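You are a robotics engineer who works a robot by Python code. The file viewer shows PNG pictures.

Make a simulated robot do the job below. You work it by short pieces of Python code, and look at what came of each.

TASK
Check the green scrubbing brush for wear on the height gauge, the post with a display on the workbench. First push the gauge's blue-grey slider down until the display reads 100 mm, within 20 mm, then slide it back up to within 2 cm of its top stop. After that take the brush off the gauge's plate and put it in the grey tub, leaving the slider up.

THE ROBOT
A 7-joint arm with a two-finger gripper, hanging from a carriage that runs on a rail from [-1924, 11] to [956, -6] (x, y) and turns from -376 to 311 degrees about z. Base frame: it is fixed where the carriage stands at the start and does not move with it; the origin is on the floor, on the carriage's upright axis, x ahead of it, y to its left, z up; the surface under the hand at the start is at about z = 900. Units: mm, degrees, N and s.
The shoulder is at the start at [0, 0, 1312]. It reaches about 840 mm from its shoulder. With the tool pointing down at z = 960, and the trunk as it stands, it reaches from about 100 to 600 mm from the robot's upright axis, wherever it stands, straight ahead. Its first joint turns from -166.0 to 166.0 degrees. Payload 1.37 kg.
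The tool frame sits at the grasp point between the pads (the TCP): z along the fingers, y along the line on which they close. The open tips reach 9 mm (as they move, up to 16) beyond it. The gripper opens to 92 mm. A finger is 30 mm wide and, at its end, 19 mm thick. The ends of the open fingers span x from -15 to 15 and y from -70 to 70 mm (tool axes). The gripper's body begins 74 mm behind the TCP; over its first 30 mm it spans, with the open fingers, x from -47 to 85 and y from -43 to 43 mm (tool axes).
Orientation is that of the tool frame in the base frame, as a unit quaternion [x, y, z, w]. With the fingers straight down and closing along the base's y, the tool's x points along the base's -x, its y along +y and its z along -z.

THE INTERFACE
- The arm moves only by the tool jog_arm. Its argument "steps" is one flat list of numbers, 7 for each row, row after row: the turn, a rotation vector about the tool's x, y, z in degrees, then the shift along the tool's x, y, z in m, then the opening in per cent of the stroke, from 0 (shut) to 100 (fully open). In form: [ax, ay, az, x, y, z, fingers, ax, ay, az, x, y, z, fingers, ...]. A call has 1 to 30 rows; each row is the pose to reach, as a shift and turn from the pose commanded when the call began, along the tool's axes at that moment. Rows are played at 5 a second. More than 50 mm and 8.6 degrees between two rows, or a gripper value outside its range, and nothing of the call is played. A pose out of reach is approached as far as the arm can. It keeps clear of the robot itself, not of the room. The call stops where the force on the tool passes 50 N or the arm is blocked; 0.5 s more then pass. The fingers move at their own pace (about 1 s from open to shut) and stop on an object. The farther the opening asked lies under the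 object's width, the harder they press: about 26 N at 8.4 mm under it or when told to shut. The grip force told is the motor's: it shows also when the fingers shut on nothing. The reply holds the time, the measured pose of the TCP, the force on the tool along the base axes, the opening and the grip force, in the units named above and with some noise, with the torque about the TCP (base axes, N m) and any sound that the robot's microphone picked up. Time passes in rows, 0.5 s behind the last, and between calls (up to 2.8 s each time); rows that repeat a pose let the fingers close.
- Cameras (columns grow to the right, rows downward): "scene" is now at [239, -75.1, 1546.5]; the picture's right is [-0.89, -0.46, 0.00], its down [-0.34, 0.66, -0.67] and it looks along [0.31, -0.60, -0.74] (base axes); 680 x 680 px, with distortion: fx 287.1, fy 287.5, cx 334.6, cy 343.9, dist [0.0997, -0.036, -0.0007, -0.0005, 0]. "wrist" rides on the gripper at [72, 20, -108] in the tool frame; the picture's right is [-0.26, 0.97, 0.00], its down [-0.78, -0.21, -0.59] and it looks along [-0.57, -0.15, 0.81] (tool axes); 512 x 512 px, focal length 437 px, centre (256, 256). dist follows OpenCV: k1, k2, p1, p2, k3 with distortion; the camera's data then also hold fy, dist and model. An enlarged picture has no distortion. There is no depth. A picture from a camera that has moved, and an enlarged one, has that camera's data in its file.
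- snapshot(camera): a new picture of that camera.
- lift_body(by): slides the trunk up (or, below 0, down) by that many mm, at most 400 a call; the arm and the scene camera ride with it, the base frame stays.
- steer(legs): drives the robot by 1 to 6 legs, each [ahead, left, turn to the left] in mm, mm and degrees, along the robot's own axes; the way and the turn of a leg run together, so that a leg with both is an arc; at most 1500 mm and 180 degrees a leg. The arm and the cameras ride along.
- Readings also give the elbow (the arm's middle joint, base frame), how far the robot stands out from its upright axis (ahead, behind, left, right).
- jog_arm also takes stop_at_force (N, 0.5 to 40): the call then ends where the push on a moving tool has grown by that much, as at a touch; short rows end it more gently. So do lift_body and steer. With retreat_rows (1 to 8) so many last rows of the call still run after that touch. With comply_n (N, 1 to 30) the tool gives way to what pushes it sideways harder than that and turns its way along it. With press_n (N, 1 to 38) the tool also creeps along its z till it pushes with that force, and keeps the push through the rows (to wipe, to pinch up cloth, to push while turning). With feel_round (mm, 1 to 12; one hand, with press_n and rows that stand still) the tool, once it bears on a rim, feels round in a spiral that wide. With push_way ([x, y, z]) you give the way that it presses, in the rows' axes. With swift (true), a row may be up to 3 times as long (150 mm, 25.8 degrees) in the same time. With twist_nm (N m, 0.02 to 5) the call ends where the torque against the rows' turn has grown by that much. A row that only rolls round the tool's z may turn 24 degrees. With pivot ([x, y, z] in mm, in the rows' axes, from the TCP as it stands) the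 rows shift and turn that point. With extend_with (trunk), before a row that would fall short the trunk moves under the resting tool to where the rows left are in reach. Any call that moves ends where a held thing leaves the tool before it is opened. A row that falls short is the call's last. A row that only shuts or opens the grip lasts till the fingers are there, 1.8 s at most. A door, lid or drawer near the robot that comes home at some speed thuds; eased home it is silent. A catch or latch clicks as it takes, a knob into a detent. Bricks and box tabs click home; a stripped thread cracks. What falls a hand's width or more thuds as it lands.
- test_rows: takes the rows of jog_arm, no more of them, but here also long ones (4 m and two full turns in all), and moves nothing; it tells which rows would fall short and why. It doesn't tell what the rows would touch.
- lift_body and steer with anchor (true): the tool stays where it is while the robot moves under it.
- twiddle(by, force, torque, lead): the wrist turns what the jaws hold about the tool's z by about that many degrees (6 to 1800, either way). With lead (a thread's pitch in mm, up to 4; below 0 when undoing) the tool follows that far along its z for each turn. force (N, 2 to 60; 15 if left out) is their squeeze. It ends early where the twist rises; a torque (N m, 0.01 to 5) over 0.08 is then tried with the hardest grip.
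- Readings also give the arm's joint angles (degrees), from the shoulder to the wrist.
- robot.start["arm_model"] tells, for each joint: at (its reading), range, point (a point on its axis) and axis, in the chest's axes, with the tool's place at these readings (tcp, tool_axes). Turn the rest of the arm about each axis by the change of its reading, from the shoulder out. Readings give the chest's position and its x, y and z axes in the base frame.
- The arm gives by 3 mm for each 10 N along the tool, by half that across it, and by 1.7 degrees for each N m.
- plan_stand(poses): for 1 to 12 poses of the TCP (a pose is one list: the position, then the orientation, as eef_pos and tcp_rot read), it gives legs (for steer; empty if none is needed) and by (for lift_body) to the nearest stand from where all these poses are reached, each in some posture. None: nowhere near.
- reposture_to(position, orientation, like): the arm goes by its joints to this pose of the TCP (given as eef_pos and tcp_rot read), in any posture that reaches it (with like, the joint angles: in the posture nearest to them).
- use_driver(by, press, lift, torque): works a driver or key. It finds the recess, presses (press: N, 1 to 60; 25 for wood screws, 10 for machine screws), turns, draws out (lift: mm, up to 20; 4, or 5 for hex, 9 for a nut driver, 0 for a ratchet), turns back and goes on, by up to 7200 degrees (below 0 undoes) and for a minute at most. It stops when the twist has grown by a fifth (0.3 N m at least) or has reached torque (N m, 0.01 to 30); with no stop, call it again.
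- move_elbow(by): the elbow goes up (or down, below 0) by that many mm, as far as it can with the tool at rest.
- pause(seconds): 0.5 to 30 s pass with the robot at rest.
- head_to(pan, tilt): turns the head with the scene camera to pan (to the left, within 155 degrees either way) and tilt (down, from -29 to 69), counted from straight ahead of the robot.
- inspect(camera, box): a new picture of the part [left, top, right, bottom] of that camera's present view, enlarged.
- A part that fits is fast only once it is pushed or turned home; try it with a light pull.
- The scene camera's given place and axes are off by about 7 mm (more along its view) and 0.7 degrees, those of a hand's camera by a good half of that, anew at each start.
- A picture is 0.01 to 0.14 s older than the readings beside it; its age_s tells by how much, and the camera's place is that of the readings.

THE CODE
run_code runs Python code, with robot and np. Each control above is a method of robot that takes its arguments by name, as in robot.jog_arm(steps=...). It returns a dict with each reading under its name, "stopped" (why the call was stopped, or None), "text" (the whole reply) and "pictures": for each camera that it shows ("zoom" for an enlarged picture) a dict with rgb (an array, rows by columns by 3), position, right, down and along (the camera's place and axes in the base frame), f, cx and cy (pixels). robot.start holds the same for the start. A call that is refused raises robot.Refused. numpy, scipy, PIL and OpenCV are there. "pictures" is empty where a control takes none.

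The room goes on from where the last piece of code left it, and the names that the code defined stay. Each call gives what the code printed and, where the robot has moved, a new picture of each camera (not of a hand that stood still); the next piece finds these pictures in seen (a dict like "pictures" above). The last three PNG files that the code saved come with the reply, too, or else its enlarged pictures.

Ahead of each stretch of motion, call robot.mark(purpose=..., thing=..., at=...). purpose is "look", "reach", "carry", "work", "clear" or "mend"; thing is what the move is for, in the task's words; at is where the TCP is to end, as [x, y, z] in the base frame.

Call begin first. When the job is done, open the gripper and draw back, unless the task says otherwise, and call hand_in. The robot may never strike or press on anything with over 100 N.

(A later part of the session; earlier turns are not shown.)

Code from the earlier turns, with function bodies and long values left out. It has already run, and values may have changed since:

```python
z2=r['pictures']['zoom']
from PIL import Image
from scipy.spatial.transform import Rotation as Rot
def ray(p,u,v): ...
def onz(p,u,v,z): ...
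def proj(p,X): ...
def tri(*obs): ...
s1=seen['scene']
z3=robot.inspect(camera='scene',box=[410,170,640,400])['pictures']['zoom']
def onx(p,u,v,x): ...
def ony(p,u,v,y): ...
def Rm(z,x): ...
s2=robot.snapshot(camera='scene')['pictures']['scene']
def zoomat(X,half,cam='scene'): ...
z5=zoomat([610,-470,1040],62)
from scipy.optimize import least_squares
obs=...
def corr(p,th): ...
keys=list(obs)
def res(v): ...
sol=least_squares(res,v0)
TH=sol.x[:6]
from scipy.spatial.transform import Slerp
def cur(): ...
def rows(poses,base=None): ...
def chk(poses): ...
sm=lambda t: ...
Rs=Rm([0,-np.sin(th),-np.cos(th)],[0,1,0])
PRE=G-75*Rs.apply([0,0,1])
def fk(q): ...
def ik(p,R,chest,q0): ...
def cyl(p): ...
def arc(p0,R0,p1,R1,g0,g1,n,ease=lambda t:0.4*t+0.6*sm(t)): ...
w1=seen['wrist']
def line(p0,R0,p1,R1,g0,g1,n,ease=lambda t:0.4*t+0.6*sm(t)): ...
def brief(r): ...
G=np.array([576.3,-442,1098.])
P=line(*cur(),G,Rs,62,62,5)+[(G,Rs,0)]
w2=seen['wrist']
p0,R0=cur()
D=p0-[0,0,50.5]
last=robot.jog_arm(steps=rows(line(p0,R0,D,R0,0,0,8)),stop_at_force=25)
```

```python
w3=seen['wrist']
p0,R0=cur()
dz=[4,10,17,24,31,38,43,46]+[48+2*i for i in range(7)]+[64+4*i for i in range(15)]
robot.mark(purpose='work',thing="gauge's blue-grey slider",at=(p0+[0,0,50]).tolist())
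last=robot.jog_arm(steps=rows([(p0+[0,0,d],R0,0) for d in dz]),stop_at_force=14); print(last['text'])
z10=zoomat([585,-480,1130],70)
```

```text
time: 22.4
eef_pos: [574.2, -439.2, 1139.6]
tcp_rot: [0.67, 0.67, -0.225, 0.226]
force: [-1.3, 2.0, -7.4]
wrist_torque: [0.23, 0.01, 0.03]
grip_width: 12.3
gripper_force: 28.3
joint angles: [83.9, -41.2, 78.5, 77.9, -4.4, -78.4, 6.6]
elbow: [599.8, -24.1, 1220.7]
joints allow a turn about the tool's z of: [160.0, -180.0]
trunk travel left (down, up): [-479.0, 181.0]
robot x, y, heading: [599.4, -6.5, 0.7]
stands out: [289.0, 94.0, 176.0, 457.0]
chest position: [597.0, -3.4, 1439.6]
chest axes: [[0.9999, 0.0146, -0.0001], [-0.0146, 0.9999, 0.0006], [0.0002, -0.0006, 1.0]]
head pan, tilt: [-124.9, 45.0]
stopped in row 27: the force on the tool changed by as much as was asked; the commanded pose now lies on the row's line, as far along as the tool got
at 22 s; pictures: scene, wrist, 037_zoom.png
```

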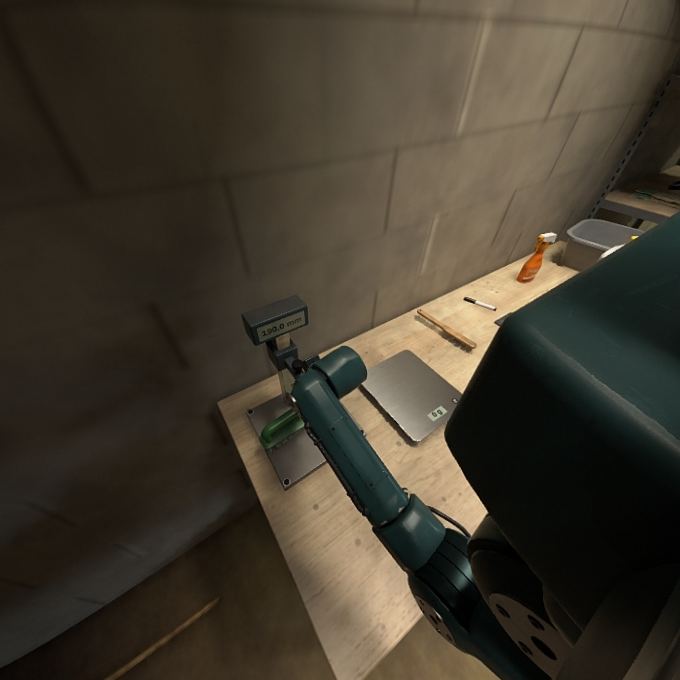

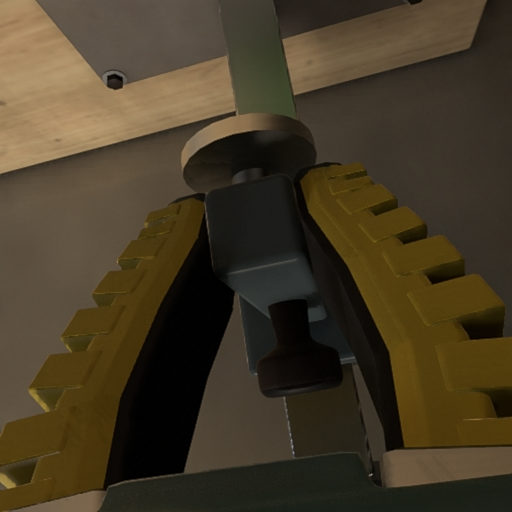

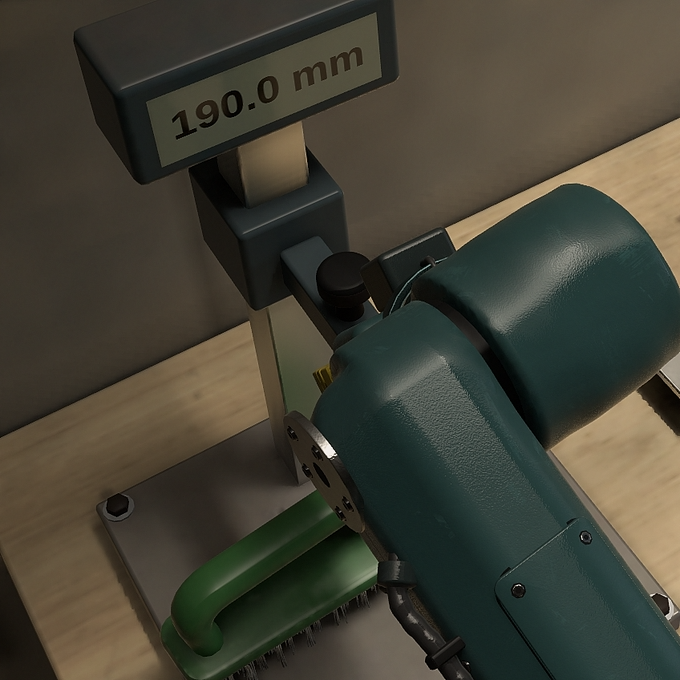

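```python
w4=seen['wrist']
obs2={k:[(0,)+o for o in v] for k,v in obs.items()}
for k,uv in dict(armFT=(254,142),armFB=(247,95),knob=(285,250),boltBR=(134,92)).items(): obs2[k].append((1,w1,*uv))
obs2['boltBR']+=[(1,w2,117,119),(1,w3,121,178),(1,w4,114,82)]
obs2['boltBL']=[(0,z5,92,391),(1,w1,398,17),(1,w2,435,34)]
keys=list(obs2)
def res(v):
    out=list(v[:3]/0.5)+list(v[3:6]/np.array([4,4,7]))+list(v[6:9]/0.3)+list(v[9:12]/np.array([2.5,2.5,4]))
    for i,k in enumerate(keys):
        X=v[12+3*i:15+3*i]
        for c,p,a,b in obs2[k]:
            out+=list((proj(corr(p,v[6*c:6*c+6]),X)-[a,b])/(p['f']*(0.004 if c else 0.002)))
    return np.array(out)
v0=np.r_[np.zeros(12),np.concatenate([tri(*[o[1:] for o in obs2[k]])[0] for k in keys])]
sol=least_squares(res,v0); TH=sol.x[:6];TW=sol.x[6:12]
print(np.round(sol.x[:12],2).tolist(),sol.cost)
for i,k in enumerate(keys): print(k,sol.x[12+3*i:15+3*i])
a2,a5,b3=corr(z2,TH),corr(z5,TH),corr(w3,TW)
sil=[(a2,175,379),(a2,235,396),(a2,185,441),(a2,310,479),(a5,200,443),(a5,340,359),(a5,240,494),(a5,370,409),(b3,300,103),(b3,511,35),(b3,322,148),(b3,511,90)]
def f(v):
    A=np.array([640,v[0],v[1]]);u=np.array([1,v[2],0]);out=[]
    for s in sil:
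        o,d=ray(*s);n=np.cross(d,u);out.append(abs((A-o)@n)/np.linalg.norm(n)-v[3])
    return out
q=least_squares(f,[-475,975,0.12,11]);print(q.x,np.degrees(np.arctan(q.x[2])),q.fun)
print('leg +x',tri((a2,150,462),(a5,196,545)),'leg -x',tri((a2,382,530),(a5,420,403),(b3,238,60)),'nose',tri((a2,441,545),(a5,467,378),(b3,182,75)))
```

```text
[0.18, 0.4, -0.13, 1.13, 4.42, -11.42, -0.18, -0.01, 0.03, -2.07, 1.06, 3.28] 10.818560532830908
boltBR [ 455.  -592.3  926.4]
boltFR [ 456.7 -352.9  926.3]
boltFL [ 693.1 -355.3  926. ]
knob [ 573.8 -473.8 1139.8]
armFT [ 574.3 -426.3 1108.4]
armFB [ 574.9 -425.6 1086.6]
plFR [ 446.  -345.5  914.8]
plFL [ 704.  -346.6  918.1]
dispTL [ 630.  -534.5 1270.5]
dispBR [ 516.2 -534.4 1229.9]
dispTR [ 515.3 -533.7 1270.8]
dispBL [ 631.9 -534.7 1231.5]
btn [ 157.8 -275.9  929.4]
hole [ -75.4 -643.6  935.4]
jugcap [-798.  -320.4 1162.7]
boltBL [ 692.  -587.4  933.4]
[-486.8  972.9    0.1   12.4] 4.682956258993148 [  1.8   2.7  -1.   -2.2   0.4   1.5   2.8   0.3 -12.  -12.    9.4   8.4]
leg +x (array([ 688.3, -464.4,  956. ]), [0.6, 0.6]) leg -x (array([ 571.6, -477.8,  954.7]), [1.0, 0.8, 1.2]) nose (array([ 544.7, -482.3,  951. ]), [3.2, 1.6, 1.9])
at 22 s; pictures: none, as the robot has not moved
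```

```python
sg=[1,1,-1,-1,1,1,-1,-1,-1,-1,1,1]
def f(v):
    A=np.array([630,v[0],v[1]]);u=np.array([1,v[2],0]);out=[]
    for s,k in zip(sil,sg):
        o,d=ray(*s);n=np.cross(d,u);n*=np.sign(n[2]);out.append(k*((o-A)@n)/np.linalg.norm(n)-v[3])
    return out
q=least_squares(f,[-475,975,0.12,11]);print(q.x,np.degrees(np.arctan(q.x[2])),q.fun)
im=Image.fromarray(z5['rgb']).copy();from PIL import ImageDraw
d=ImageDraw.Draw(im)
for x in range(580,690,10):
    u,v=proj(a5,[x,q.x[0]+q.x[2]*(x-630),q.x[1]]);d.ellipse([u-3,v-3,u+3,v+3],fill='red' if x!=630 else 'yellow')
im.save('ov.png')
```

```text
[-472.7  994.5    0.1   11.6] 5.648882121231831 [ 1.1  1.5  0.5  0.2  0.9  1.   2.9  1.4 -2.1 -2.8 -2.1 -2.5]
at 22 s; pictures: ov.png
```

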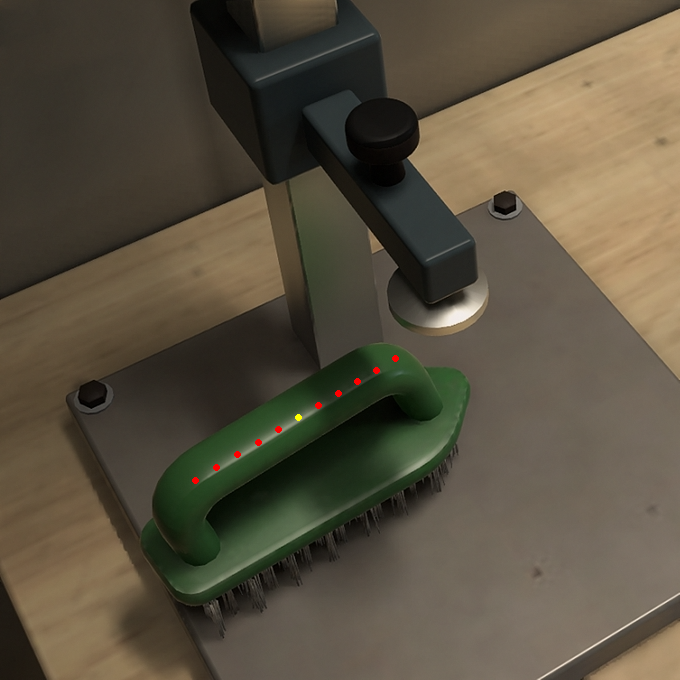

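```python
tb=np.radians(20); Rb=Rot.from_euler('z',6,degrees=True)*Rm([-np.sin(tb),0,-np.cos(tb)],[1,0,0])
B=np.array([630,-472,988.]); BP=B-70*Rb.apply([0,0,1])
def bez(ctrl,n,ease=lambda t:0.5*t+0.5*sm(t)):
    ctrl=np.array(ctrl,float);T=np.linspace(0,1,300);pts=[]
    for t in T:
        c=ctrl
        while len(c)>1:c=c[:-1]*(1-t)+c[1:]*t
        pts.append(c[0])
    pts=np.array(pts);L=np.r_[0,np.cumsum(np.linalg.norm(np.diff(pts,axis=0),axis=1))]
    return [np.array([np.interp(ease(i/n)*L[-1],L,pts[:,k]) for k in range(3)]) for i in range(1,n+1)]
def boxpts(lo_,hi_,s=8):
    g=[np.linspace(a,b,max(2,int((b-a)/s)+1)) for a,b in zip(lo_,hi_)];return np.stack(np.meshgrid(*g),-1).reshape(-1,3)
def hand(g):
    h=g*0.46
    return np.vstack([boxpts([-15,h,-74],[15,h+26,16]),boxpts([-15,-h-26,-74],[15,-h,16]),boxpts([-47,-45,-130],[95,45,-74]),boxpts([-47,-47,-270],[47,47,-130])])
OB=dict(arm=([562,-532,1126],[587,-426,1149]),foot=([554,-461,1104],[595,-419,1113]),knob=([560,-488,1149],[588,-460,1180]),blk=([545,-592,1108],[604,-532,1170]),disp=([503,-595,1220],[645,-534,1282]),post=([556,-580,917],[593,-544,1220]))
def clear(P,OB=OB):
    for p,R,g in P:
        X=R.apply(hand(g))+p
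        print(p,{k:int(np.linalg.norm(np.maximum(0,np.maximum(np.array(a)-X,X-np.array(b))),axis=1).min()) for k,(a,b) in OB.items()})
p0,R0=cur(); n=19
pts=bez([p0,p0+[0,75,45],[640,-325,1190],[715,-425,1150],BP-50*Rb.apply([0,0,1]),BP],n)
S=Slerp([0,1],Rot.concatenate([R0,Rb]))
e=lambda t:0.6*t+0.4*sm(t)
P=[(p0,R0,62)]+[(pts[i],S(min(1,e(max(0,(i-1)/(n-2))))),62+3*(i>3)) for i in range(n)]
print(chk(P)); clear(P+[(B,Rb,65)])
print(robot.test_rows(steps=rows(P+line(BP,Rb,B,Rb,65,65,3)))['text'])
```

```text
(20, array([18.2,  6. ]))
[ 574.2 -439.2 1139.6] {'arm': 15, 'foot': 9, 'knob': 16, 'blk': 71, 'disp': 102, 'post': 83}
[ 574.5 -431.9 1143.9] {'arm': 15, 'foot': 12, 'knob': 17, 'blk': 78, 'disp': 109, 'post': 90}
[ 575.5 -422.9 1149.1] {'arm': 14, 'foot': 15, 'knob': 20, 'blk': 87, 'disp': 116, 'post': 99}
[ 578.  -412.3 1154.9] {'arm': 13, 'foot': 22, 'knob': 30, 'blk': 96, 'disp': 118, 'post': 109}
[ 582.7 -400.7 1160.9] {'arm': 14, 'foot': 35, 'knob': 39, 'blk': 106, 'disp': 122, 'post': 119}
[ 590.7 -389.1 1166.6] {'arm': 25, 'foot': 47, 'knob': 51, 'blk': 115, 'disp': 125, 'post': 129}
[ 603.2 -379.6 1170.6] {'arm': 37, 'foot': 57, 'knob': 63, 'blk': 124, 'disp': 129, 'post': 139}
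[ 619.8 -375.7 1171.2] {'arm': 44, 'foot': 62, 'knob': 74, 'blk': 129, 'disp': 129, 'post': 144}
[ 636.7 -379.1 1167.5] {'arm': 45, 'foot': 58, 'knob': 76, 'blk': 129, 'disp': 127, 'post': 145}
[ 651.  -387.8 1160.7] {'arm': 46, 'foot': 53, 'knob': 75, 'blk': 125, 'disp': 123, 'post': 141}
[ 661.9 -399.4 1151.7] {'arm': 47, 'foot': 47, 'knob': 73, 'blk': 118, 'disp': 114, 'post': 134}
[ 669.4 -412.2 1141.3] {'arm': 47, 'foot': 41, 'knob': 72, 'blk': 110, 'disp': 100, 'post': 126}
[ 673.5 -425.1 1129.9] {'arm': 47, 'foot': 37, 'knob': 73, 'blk': 100, 'disp': 86, 'post': 116}
[ 674.6 -437.3 1117.8] {'arm': 50, 'foot': 36, 'knob': 75, 'blk': 90, 'disp': 72, 'post': 106}
[ 673.2 -447.9 1105.5] {'arm': 54, 'foot': 37, 'knob': 69, 'blk': 80, 'disp': 62, 'post': 95}
[ 669.9 -456.4 1093.3] {'arm': 58, 'foot': 41, 'knob': 62, 'blk': 73, 'disp': 54, 'post': 84}
[ 665.5 -462.6 1081.7] {'arm': 52, 'foot': 44, 'knob': 57, 'blk': 64, 'disp': 47, 'post': 73}
[ 660.9 -466.6 1071. ] {'arm': 47, 'foot': 47, 'knob': 52, 'blk': 53, 'disp': 39, 'post': 64}
[ 656.9 -468.7 1061.6] {'arm': 44, 'foot': 49, 'knob': 48, 'blk': 45, 'disp': 33, 'post': 56}
[ 653.8 -469.5 1053.8] {'arm': 43, 'foot': 44, 'knob': 46, 'blk': 39, 'disp': 29, 'post': 50}
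[ 630. -472.  988.] {'arm': 36, 'foot': 21, 'knob': 46, 'blk': 27, 'disp': 29, 'post': 27}
every row is in reach
at 22 s; pictures: scene, wrist
```

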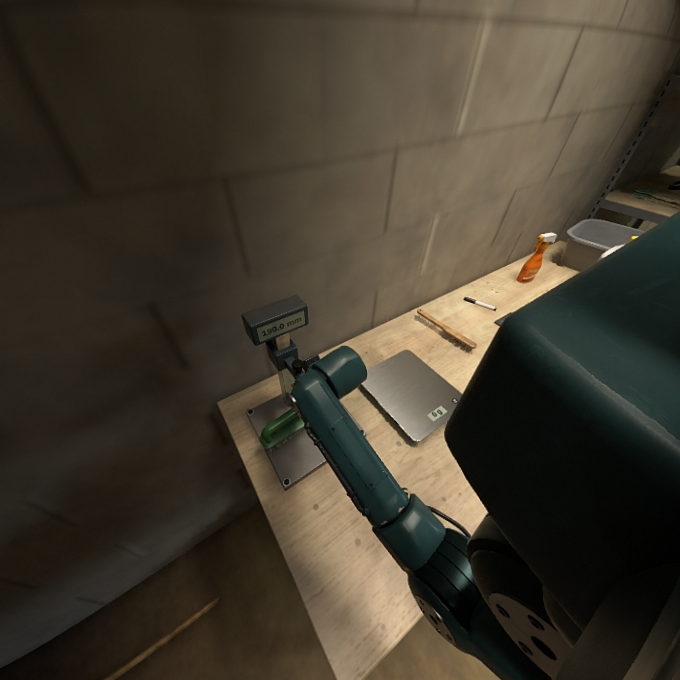

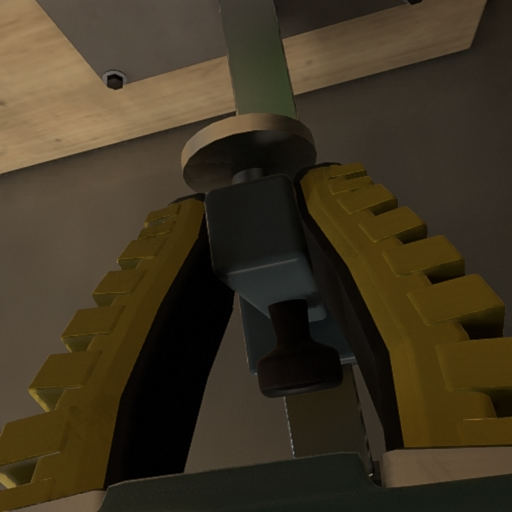

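```python
robot.mark(purpose='clear',thing="gauge's blue-grey slider",at=p0.tolist())
last=robot.jog_arm(steps=[0,0,0,0,0,0,62]); brief(last)
robot.mark(purpose='reach',thing='green scrubbing brush',at=B.tolist())
last=robot.jog_arm(steps=rows(P[1:])); print(last['text'])
z11=zoomat([600,-480,1110],80)
```

```text
{'time': 23.4, 'eef_pos': [573.6, -440.1, 1139.6], 'tcp_rot': [0.668, 0.667, -0.233, 0.232], 'force': [0.2, -0.2, 0.1], 'wrist_torque': [-0.01, 0.0, 0.01], 'grip_width': 58.1, 'gripper_force': 2.0, 'stopped': None}
time: 27.6
eef_pos: [655.5, -470.1, 1054.2]
tcp_rot: [0.983, 0.05, -0.175, 0.005]
force: [-0.2, 0.5, -0.4]
wrist_torque: [0.0, -0.01, -0.02]
grip_width: 58.9
gripper_force: 2.1
joint angles: [67.8, 11.0, 52.8, 31.6, -19.5, -101.4, 104.3]
elbow: [669.5, -176.7, 1252.5]
joints allow a turn about the tool's z of: [70.0, -280.0]
trunk travel left (down, up): [-479.0, 181.0]
robot x, y, heading: [599.4, -6.5, 0.7]
stands out: [289.0, 94.0, 94.0, 518.0]
chest position: [597.2, -4.0, 1439.6]
chest axes: [[0.9999, 0.0146, 0.0], [-0.0146, 0.9999, -0.0002], [0.0, 0.0002, 1.0]]
head pan, tilt: [-124.9, 45.0]
at 28 s; pictures: scene, wrist, 044_zoom.png
```

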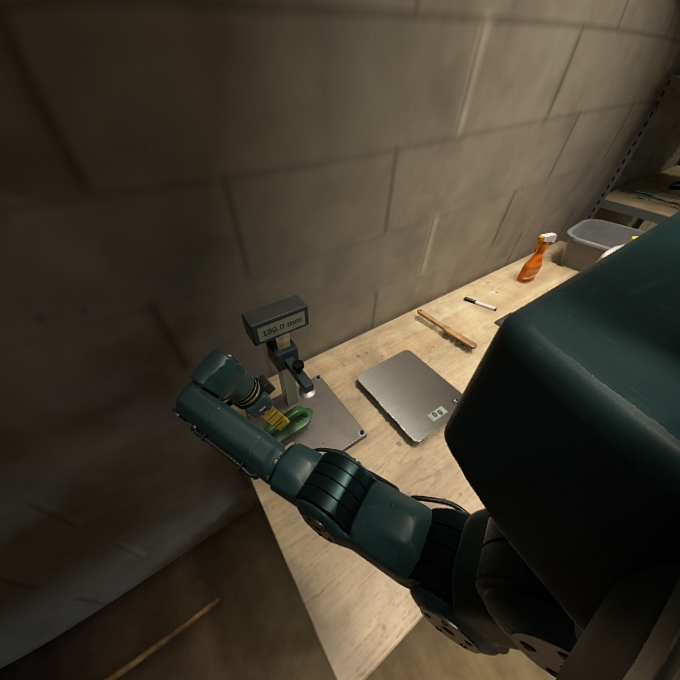

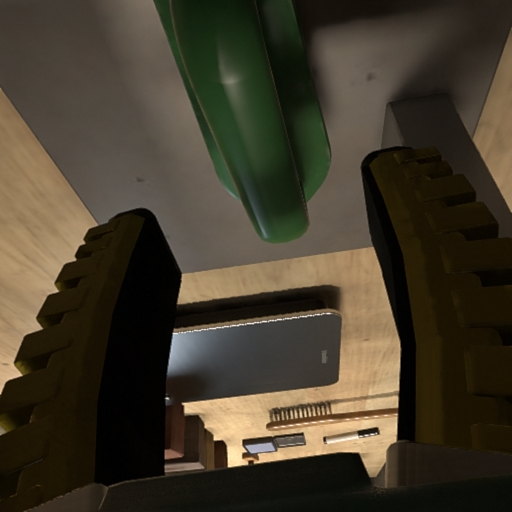

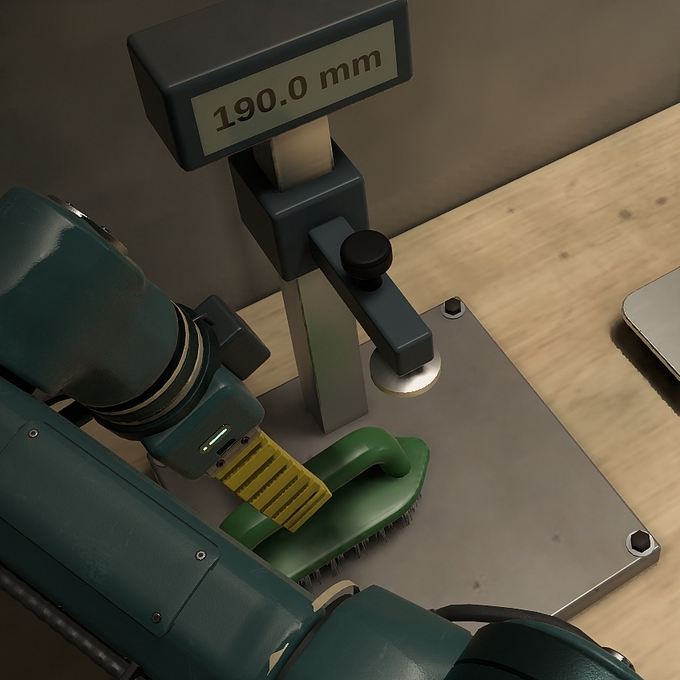

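```python
w5=seen['wrist']; b5=corr(w5,TW)
sil2=sil+[(b5,205,120),(b5,239,195),(b5,279,115),(b5,300,185)]
def f(v):
    A=np.array([630,v[0],v[1]]);u=np.array([1,v[2],0]);out=[]
    for i,s in enumerate(sil2):
        o,d=ray(*s);n=np.cross(d,u);n/=np.linalg.norm(n)
        if i<12: n*=np.sign(n[2])*sg[i]
        else: n*=np.sign(n[1])*(1 if i<14 else -1)
        out.append((o-A)@n-np.hypot(v[3]*n[1],v[4]*n[2]))
    return out
q=least_squares(f,[-473,994,0.1,12,9]);print(q.x,np.degrees(np.arctan(q.x[2])),q.fun)
print(onz(w5,242,117,994),onz(w5,270,190,994),onz(b5,242,117,994),onz(b5,270,190,994))
```

```text
[-472.2  995.3    0.1   14.4    7.1] 6.030186149181881 [ 0.8  1.1 -0.1 -0.1  0.4  0.1  1.7  0.6  0.  -0.9 -0.3 -0.5 -0.5 -0.9
 -1.3 -0.2]
[ 656.5 -471.5  994. ] [ 614.  -477.1  994. ] [ 653.7 -469.   994. ] [ 611.3 -474.6  994. ]
at 28 s; pictures: none, as the robot has not moved
```

```python
B=np.array([629,-473,988.])
robot.mark(purpose='reach',thing='green scrubbing brush',at=B.tolist())
P=line(*cur(),B,Rb,65,65,5)+[(B,Rb,0)]
last=robot.jog_arm(steps=rows(P)); print(last['text'])
z12=zoomat([620,-470,1040],70)
z13=robot.inspect(camera='scene',box=[500,190,660,350])['pictures']['zoom']
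```

```text
time: 29.9
eef_pos: [627.8, -475.1, 986.5]
tcp_rot: [0.984, 0.05, -0.172, 0.012]
force: [0.8, 0.5, -0.6]
wrist_torque: [-0.05, -0.02, 0.02]
grip_width: 5.8
gripper_force: 21.5
joint angles: [71.1, 11.7, 45.3, 29.1, -19.3, -90.7, 104.5]
elbow: [660.8, -175.2, 1231.4]
joints allow a turn about the tool's z of: [70.0, -280.0]
trunk travel left (down, up): [-479.0, 181.0]
robot x, y, heading: [599.4, -6.5, 0.7]
stands out: [289.0, 94.0, 94.0, 512.0]
chest position: [597.1, -3.8, 1439.5]
chest axes: [[0.9999, 0.0146, 0.0], [-0.0146, 0.9999, 0.0001], [0.0, -0.0001, 1.0]]
head pan, tilt: [-124.9, 45.0]
at 30 s; pictures: scene, wrist, 048_zoom.png, 049_zoom.png
```

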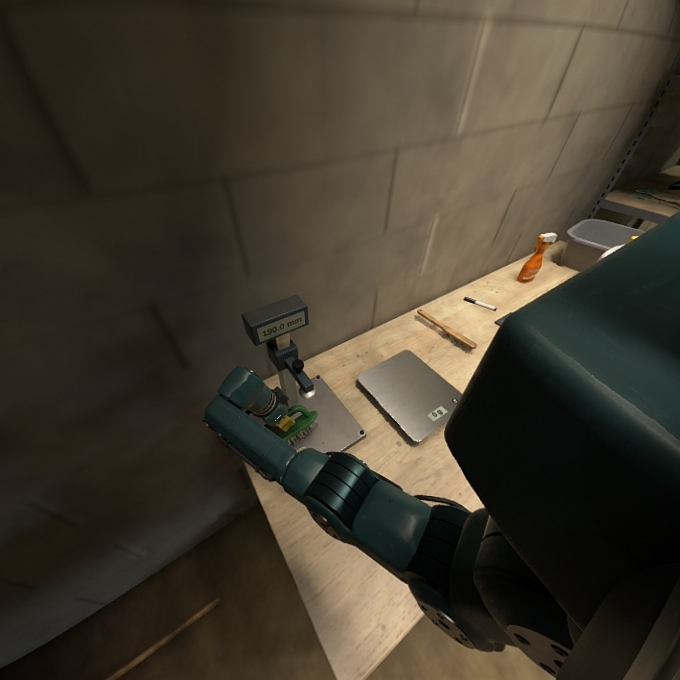

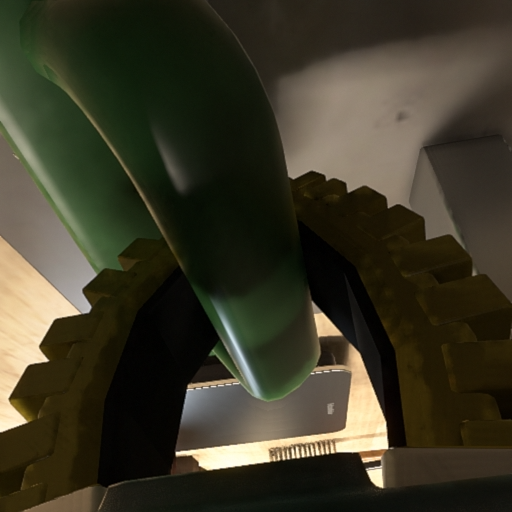

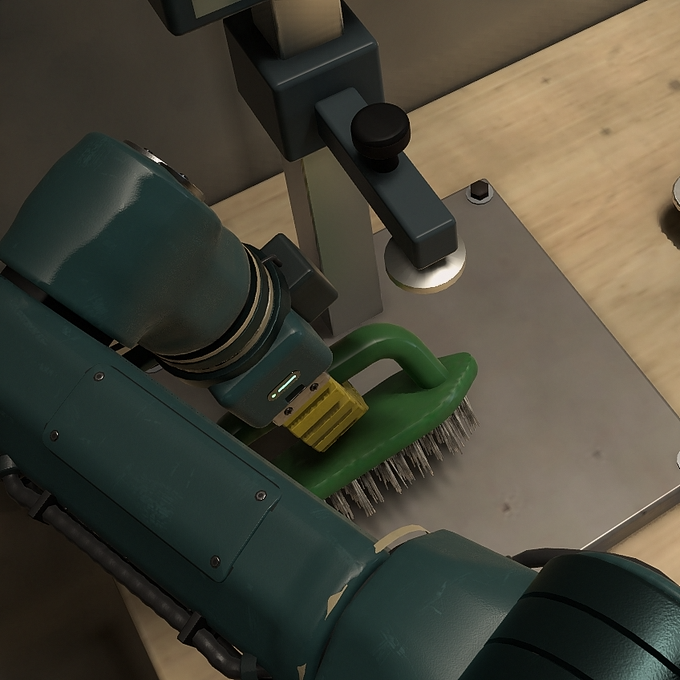

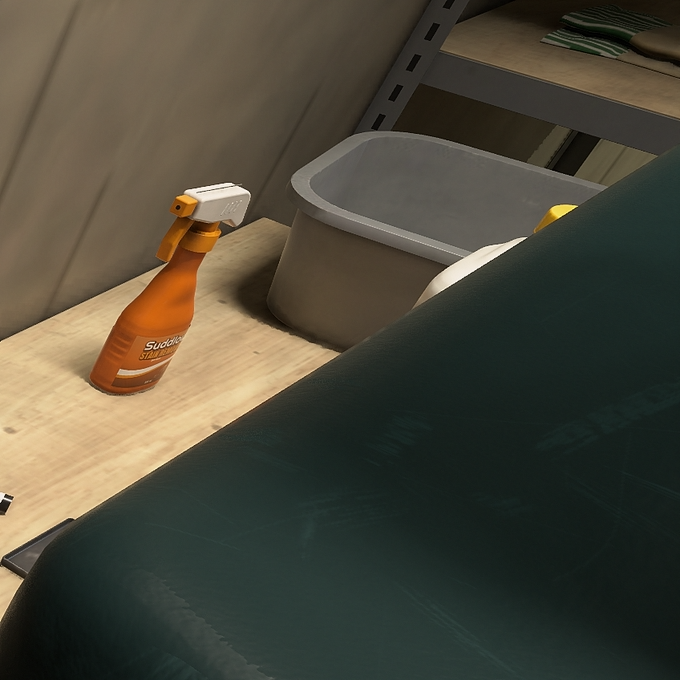

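```python
a3,a13=corr(z3,TH),corr(z13,TH)
print('nozzle',tri((a3,120,227),(a13,178,207)),'spray bottom',tri((a3,108,391),(a13,122,395)))
print('rim left',tri((a3,263,204),(a13,291,182)),'rim far',tri((a3,352,154),(a13,380,131)))
print('cap',tri((a3,464,238),(a13,568,211),(corr(s2,TH),666,203)))
for z in (1030,1050,1070):
    print(z,[onz(a3,*uv,z) for uv in [(263,204),(300,177),(352,154),(340,253),(500,191),(610,232)]])
p0,R0=cur()
E=np.array([660,-320,1115.])
pts=bez([p0,p0+[10,2,35],[668,-420,1050],[665,-340,1075],E],10)
P=[(p,R0,0) for p in pts];print(chk(P));clear([(p,R,30) for p,R,g in P])
br=boxpts([-88,-40,-75],[85,65,20])
for p in pts: print({k:int(np.linalg.norm(np.maximum(0,np.maximum(np.array(a)-br-p,br+p-np.array(b))),axis=1).min()) for k,(a,b) in OB.items()})
print(robot.test_rows(steps=rows(P))['text'])
```

```text
nozzle (array([-636.7, -574.9, 1112.7]), [0.8, 0.8]) spray bottom (array([-676.1, -551.3,  893. ]), [0.8, 0.8])
rim left (array([-973.7, -598.4, 1041.3]), [1.8, 1.8]) rim far (array([-1184.4,  -605.2,  1052. ]), [0.8, 0.8])
cap (array([-812.9, -326.1, 1158. ]), [1.7, 5.3, 4.0])
1030 [array([-994.7, -607.7, 1030. ]), array([-1111.1,  -628. ,  1030. ]), array([-1245. ,  -630.1,  1030. ]), array([-956.2, -475.7, 1030. ]), array([-1298. ,  -447.9,  1030. ]), array([-1291.9,  -311.1,  1030. ])]
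1050 [array([-950.9, -586.9, 1050. ]), array([-1062.8,  -606.4,  1050. ]), array([-1191.7,  -608.4,  1050. ]), array([-913.8, -459.9, 1050. ]), array([-1242.7,  -433.2,  1050. ]), array([-1236.7,  -301.6,  1050. ])]
1070 [array([-907.1, -566.1, 1070. ]), array([-1014.6,  -584.9,  1070. ]), array([-1138.4,  -586.8,  1070. ]), array([-871.5, -444.2, 1070. ]), array([-1187.3,  -418.5,  1070. ]), array([-1181.6,  -292.1,  1070. ])]
(10, array([26.3,  0. ]))
[ 632.2 -472.   998.8] {'arm': 34, 'foot': 19, 'knob': 44, 'blk': 25, 'disp': 28, 'post': 35}
[ 639.1 -462.1 1013. ] {'arm': 36, 'foot': 21, 'knob': 46, 'blk': 32, 'disp': 36, 'post': 47}
[ 646.4 -446.2 1027. ] {'arm': 40, 'foot': 29, 'knob': 50, 'blk': 48, 'disp': 50, 'post': 64}
[ 653.  -426.1 1040.2] {'arm': 46, 'foot': 39, 'knob': 54, 'blk': 69, 'disp': 68, 'post': 84}
[ 658.  -403.7 1053. ] {'arm': 53, 'foot': 51, 'knob': 57, 'blk': 91, 'disp': 89, 'post': 106}
[ 661.2 -380.9 1065.5] {'arm': 59, 'foot': 63, 'knob': 67, 'blk': 113, 'disp': 110, 'post': 128}
[ 662.6 -359.4 1078.2] {'arm': 66, 'foot': 63, 'knob': 81, 'blk': 133, 'disp': 130, 'post': 149}
[ 662.5 -341.  1091.1] {'arm': 77, 'foot': 67, 'knob': 94, 'blk': 151, 'disp': 148, 'post': 166}
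[ 661.3 -327.5 1103.9] {'arm': 87, 'foot': 71, 'knob': 104, 'blk': 165, 'disp': 161, 'post': 178}
[ 660. -320. 1115.] {'arm': 88, 'foot': 75, 'knob': 112, 'blk': 173, 'disp': 168, 'post': 185}
{'arm': 107, 'foot': 85, 'knob': 130, 'blk': 91, 'disp': 202, 'post': 32}
{'arm': 92, 'foot': 70, 'knob': 115, 'blk': 80, 'disp': 189, 'post': 41}
{'arm': 79, 'foot': 57, 'knob': 102, 'blk': 76, 'disp': 179, 'post': 57}
{'arm': 65, 'foot': 43, 'knob': 88, 'blk': 81, 'disp': 173, 'post': 77}
{'arm': 53, 'foot': 31, 'knob': 77, 'blk': 94, 'disp': 172, 'post': 100}
{'arm': 40, 'foot': 18, 'knob': 74, 'blk': 113, 'disp': 175, 'post': 123}
{'arm': 38, 'foot': 20, 'knob': 79, 'blk': 132, 'disp': 181, 'post': 144}
{'arm': 47, 'foot': 37, 'knob': 87, 'blk': 150, 'disp': 187, 'post': 162}
{'arm': 58, 'foot': 51, 'knob': 95, 'blk': 164, 'disp': 192, 'post': 176}
{'arm': 66, 'foot': 59, 'knob': 100, 'blk': 172, 'disp': 193, 'post': 184}
every row is in reach
at 30 s; pictures: scene, wrist
```

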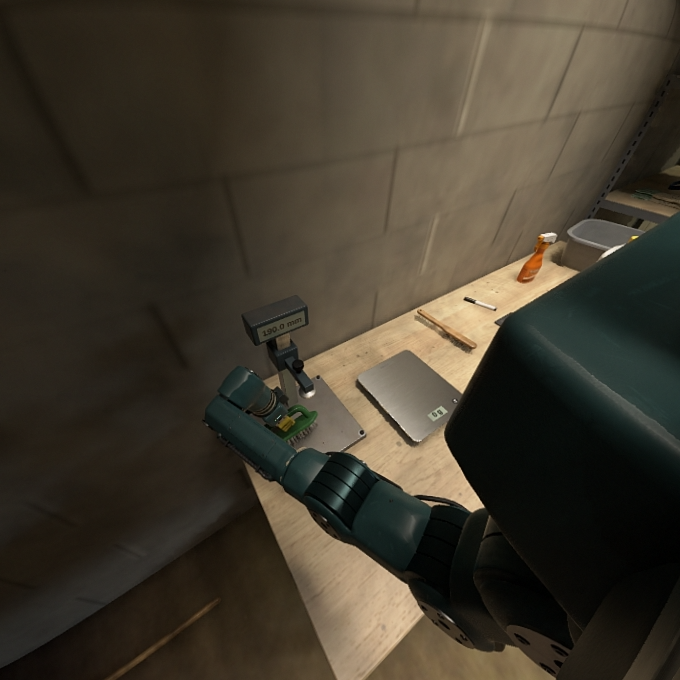

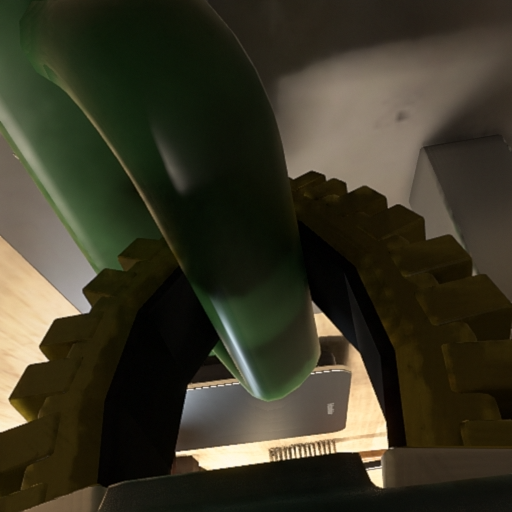

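```python
E=np.array([660,-330,1115.])
pts=bez([p0,p0+[10,2,35],[670,-420,1035],[668,-335,1050],E],10)
P=[(p,R0,0) for p in pts]
robot.mark(purpose='carry',thing='green scrubbing brush',at=[-1080,-400,990])
last=robot.jog_arm(steps=rows(P)); print(last['text'])
z14=zoomat([640,-380,1120],90)
```

```text
time: 32.5
eef_pos: [661.5, -331.5, 1116.6]
tcp_rot: [0.984, 0.05, -0.172, 0.012]
force: [0.8, 0.5, -0.8]
wrist_torque: [-0.02, -0.01, -0.03]
grip_width: 4.9
gripper_force: 20.9
joint angles: [57.8, -33.6, 87.9, 54.2, -19.8, -116.2, 109.6]
elbow: [633.2, -51.6, 1249.5]
joints allow a turn about the tool's z of: [60.0, -280.0]
trunk travel left (down, up): [-479.0, 181.0]
robot x, y, heading: [599.4, -6.5, 0.7]
stands out: [289.0, 123.0, 157.0, 367.0]
chest position: [597.1, -3.8, 1439.6]
chest axes: [[0.9999, 0.0146, 0.0], [-0.0146, 0.9999, 0.0001], [0.0, -0.0001, 1.0]]
head pan, tilt: [-124.9, 45.0]
at 32 s; pictures: scene, wrist, 055_zoom.png
```

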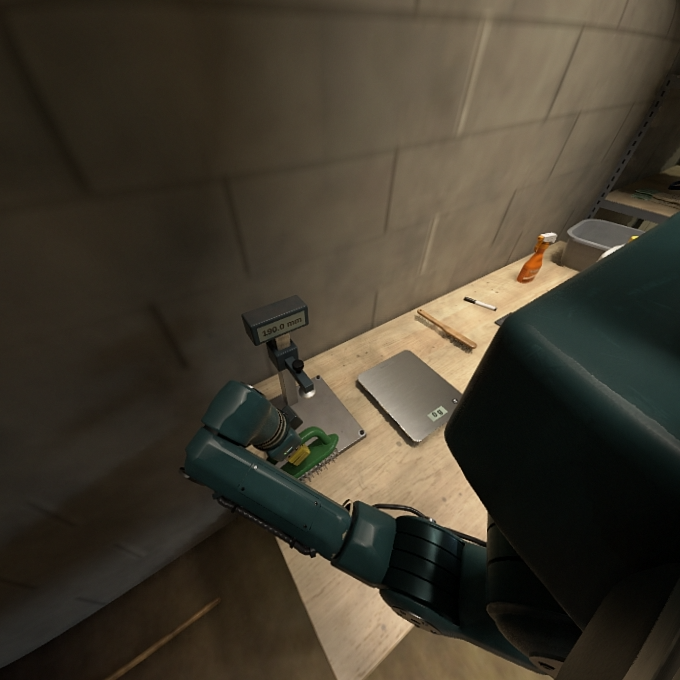

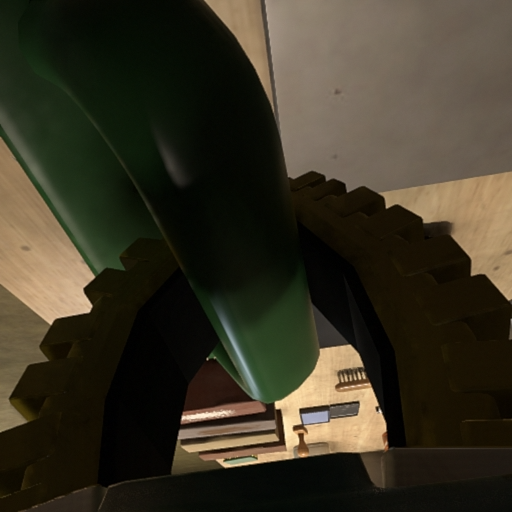

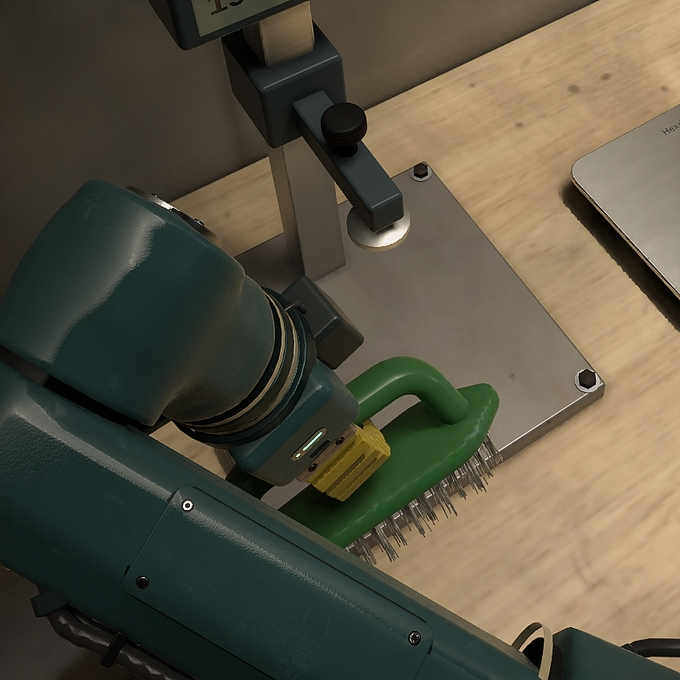

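```python
print('shelf corner',tri((a3,414,84),(a13,437,50)),tri((a3,399,112),(a13,419,82)))
last=robot.lift_body(by=170); print(last['text'])
z15=robot.inspect(camera='wrist',box=[160,280,390,510])['pictures']['zoom']
z16=zoomat([575,-500,1200],50)
```

```text
shelf corner (array([-1442.7,  -668.7,  1077.1]), [1.1, 1.1]) (array([-1409.5,  -658.1,  1046. ]), [0.5, 0.5])
time: 35.0
eef_pos: [660.6, -330.3, 1286.2]
tcp_rot: [0.984, 0.05, -0.172, 0.012]
force: [-0.2, -0.6, -1.5]
wrist_torque: [-0.02, 0.0, 0.0]
grip_width: 4.9
gripper_force: 21.4
joint angles: [57.8, -35.1, 90.9, 51.5, -19.6, -115.1, 110.1]
elbow: [628.3, -52.1, 1425.7]
trunk travel left (down, up): [-649.0, 11.0]
robot x, y, heading: [599.4, -6.5, 0.7]
stands out: [289.0, 125.0, 159.0, 367.0]
chest position: [597.7, -4.0, 1609.9]
chest axes: [[0.9999, 0.0146, 0.0], [-0.0146, 0.9999, 0.0], [0.0, 0.0, 1.0]]
head pan, tilt: [-124.9, 45.0]
at 35 s; pictures: scene, wrist, 058_zoom.png, 060_zoom.png
```

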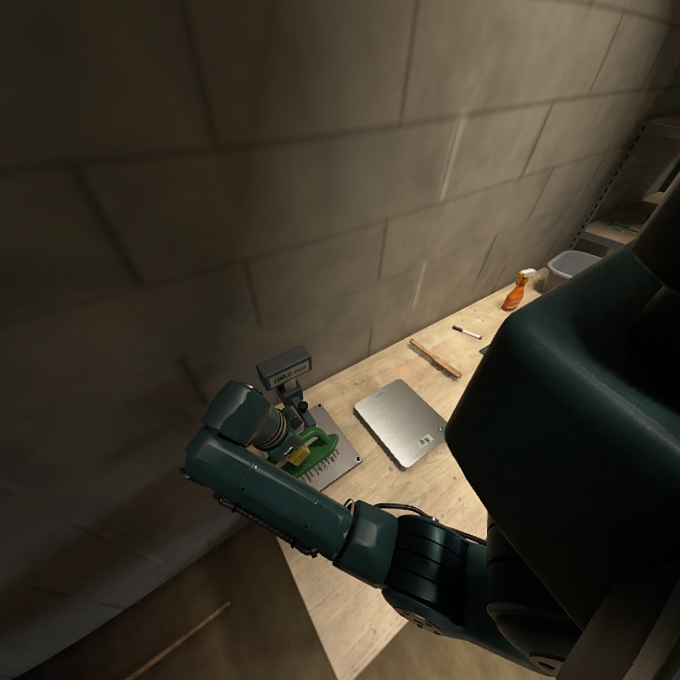

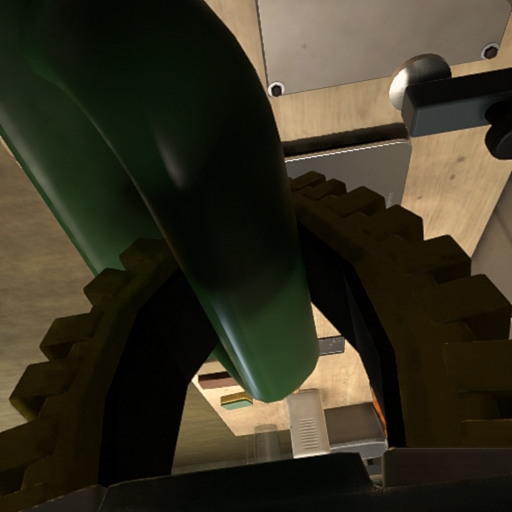

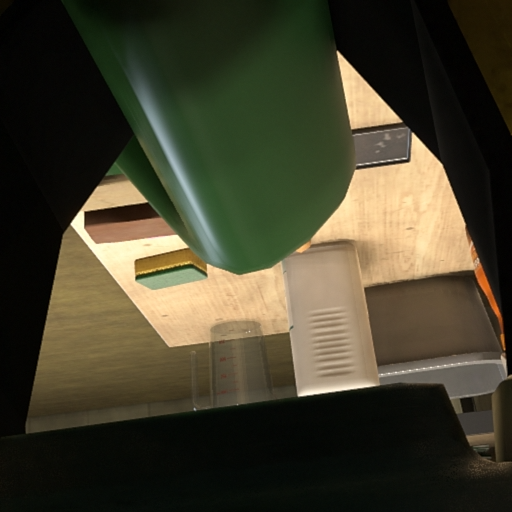

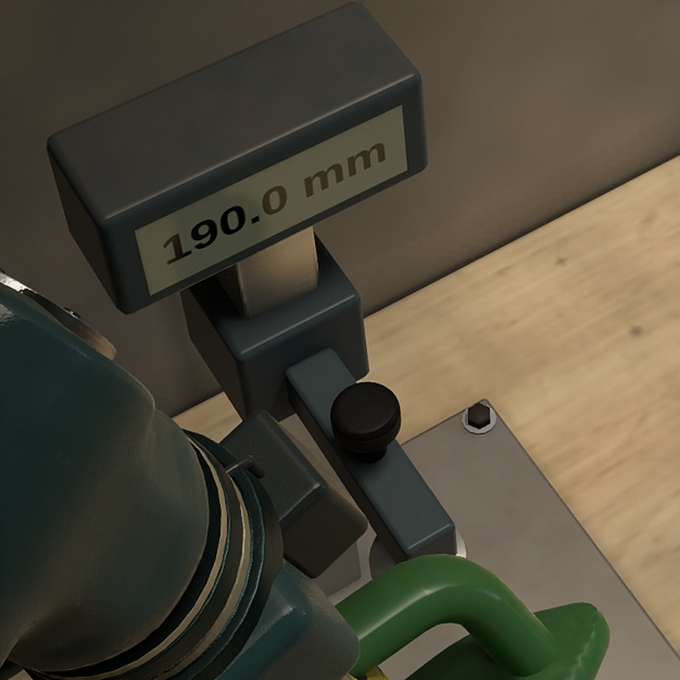

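```python
w6=seen['wrist']; s4=seen['scene']; hold6=cur()
robot.mark(purpose='carry',thing='green scrubbing brush',at=[-1080,-400,990])
last=robot.steer(legs=[[-845,15,0],[-845,15,0]]); print(last['text'])
z17=zoomat([-1080,-380,1030],125)
```

```text
time: 43.7
eef_pos: [-1019.7, -315.4, 1288.4]
tcp_rot: [0.983, 0.071, -0.171, 0.014]
force: [-0.8, 0.2, -1.7]
wrist_torque: [-0.04, -0.05, 0.01]
grip_width: 4.9
gripper_force: 21.0
joint angles: [57.9, -35.0, 91.0, 51.5, -19.6, -115.2, 110.0]
elbow: [-1061.2, -39.5, 1422.0]
trunk travel left (down, up): [-648.0, 12.0]
robot x, y, heading: [-1094.7, 7.9, 3.5]
stands out: [289.0, 125.0, 159.0, 368.0]
chest position: [-1098.3, 5.7, 1608.9]
chest axes: [[0.9983, 0.058, 0.0], [-0.058, 0.9983, 0.0], [0.0, 0.0, 1.0]]
head pan, tilt: [-124.9, 45.0]
at 44 s; pictures: scene, wrist, 064_zoom.png
```

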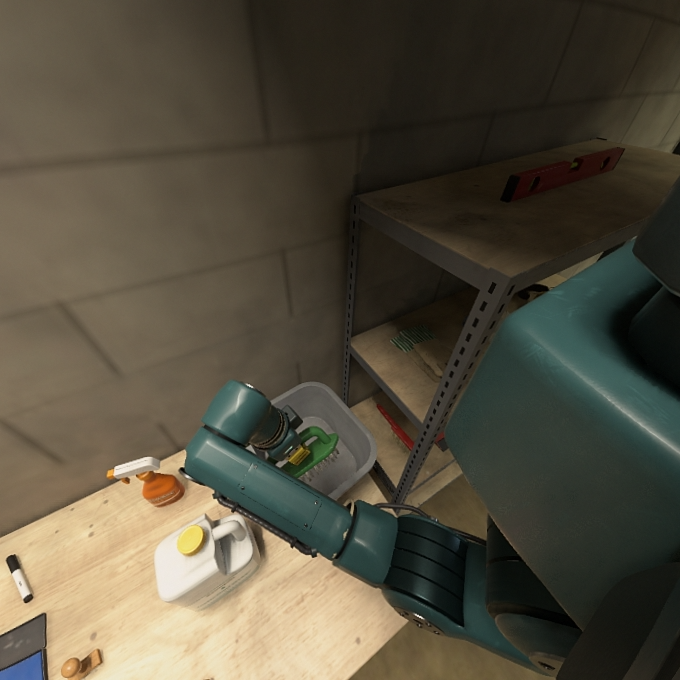

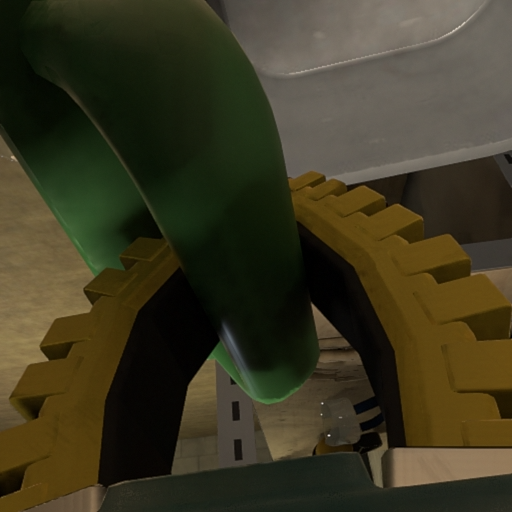

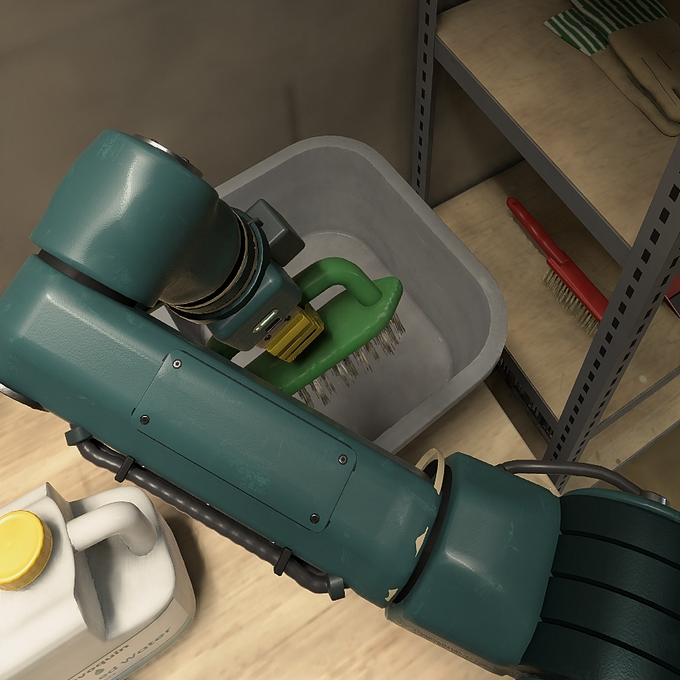

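```python
s5=seen['scene'];w7=seen['wrist'];a17=corr(z17,TH);b7=corr(w7,TW);c5=corr(s5,TH)
print('cap',tri((a3,464,238),(c5,191,540)),'nozzle',tri((a3,120,227),(c5,108,474)))
print('rim far corner',tri((a3,352,154),(a13,380,131),(a17,335,135)))
for z in (1035,1045,1055):
    print(z,[onz(a17,*uv,z)[:2] for uv in [(215,187),(300,141),(365,147),(430,207),(490,272),(507,330),(485,380),(390,455)]])
    print('  a3',[onz(a3,*uv,z)[:2] for uv in [(263,204),(300,177),(285,230),(340,253),(385,269),(420,166),(500,191),(590,220),(610,232)]])
    print('  w',[onz(b7,*uv,z)[:2] for uv in [(350,184),(500,153)]])
print('floor',[onz(b7,*uv,905) for uv in [(290,75),(420,47),(488,5)]],onz(a17,330,231,905),onz(a17,400,283,905))
print('shelf post top',tri((c5,357,197),(corr(s1,TH),622,27)));
print(onx(c5,497,272,-1400),onx(c5,397,500,-1400))
# brush in hand: silhouettes / points in tool frame
p0,R0=cur()
def totool(p,pose):
    q=dict(p);Ri=pose[1].inv();q['position']=Ri.apply(p['position']-pose[0])
    for k in('right','down','along'):q[k]=Ri.apply(p[k])
    return q
z18=zoomat(p0+[-20,10,-30],45)
```

```text
cap (array([-782. , -315.3, 1169.1]), [1.3, 1.3]) nozzle (array([-636.1, -576.9, 1115.1]), [2.4, 2.4])
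rim far corner (array([-1210.8,  -613.9,  1042.6]), [2.2, 1.4, 0.8])
1035 [array([-1050.8,  -625. ]), array([-1170.7,  -633.3]), array([-1236.8,  -581.8]), array([-1258.2,  -464.9]), array([-1268.6,  -359.6]), array([-1243.8,  -296.4]), array([-1192.8,  -266.6]), array([-1074.1,  -257.3])]
  a3 [array([-983.7, -602.5]), array([-1099. ,  -622.6]), array([-943. , -543.9]), array([-945.6, -471.8]), array([-953.8, -420.1]), array([-1273.1,  -547.4]), array([-1284.2,  -444.2]), array([-1292.9,  -337.5]), array([-1278.1,  -308.8])]
  w [array([-1280.3,  -415.9]), array([-1265.3,  -574.6])]
1045 [array([-1049.4,  -617.9]), array([-1167.9,  -626.1]), array([-1233.2,  -575.2]), array([-1254.3,  -459.8]), array([-1264.6,  -355.7]), array([-1240.1,  -293.3]), array([-1189.7,  -263.9]), array([-1072.5,  -254.7])]
  a3 [array([-961.8, -592.1]), array([-1074.9,  -611.8]), array([-921.9, -534.6]), array([-924.4, -463.9]), array([-932.5, -413.3]), array([-1245.7,  -538. ]), array([-1256.5,  -436.8]), array([-1265. ,  -332.2]), array([-1250.5,  -304. ])]
  w [array([-1269.2,  -412.9]), array([-1254.7,  -566.8])]
1055 [array([-1048.1,  -610.8]), array([-1165. ,  -618.9]), array([-1229.5,  -568.6]), array([-1250.4,  -454.6]), array([-1260.5,  -351.9]), array([-1236.4,  -290.3]), array([-1186.6,  -261.2]), array([-1070.8,  -252.1])]
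  a3 [array([-939.9, -581.7]), array([-1050.8,  -601. ]), array([-900.8, -525.4]), array([-903.2, -456. ]), array([-911.2, -406.4]), array([-1218.2,  -528.7]), array([-1228.8,  -429.5]), array([-1237.2,  -326.9]), array([-1223. ,  -299.3])]
  w [array([-1258.,  -410.]), array([-1244.,  -559.])]
floor [array([-1223.5,  -369.7,   905. ]), array([-1213.1,  -518.9,   905. ]), array([-1176.6,  -583.4,   905. ])] [-1173.1  -570.7   905. ] [-1213.4  -457.5   905. ]
shelf post top (array([-1398.6,  -679.1,  1593.6]), [0.5, 0.5])
[-1400.   -272.1  1590.3] [-1400.   -262.8   479.7]
at 44 s; pictures: 067_zoom.png
```

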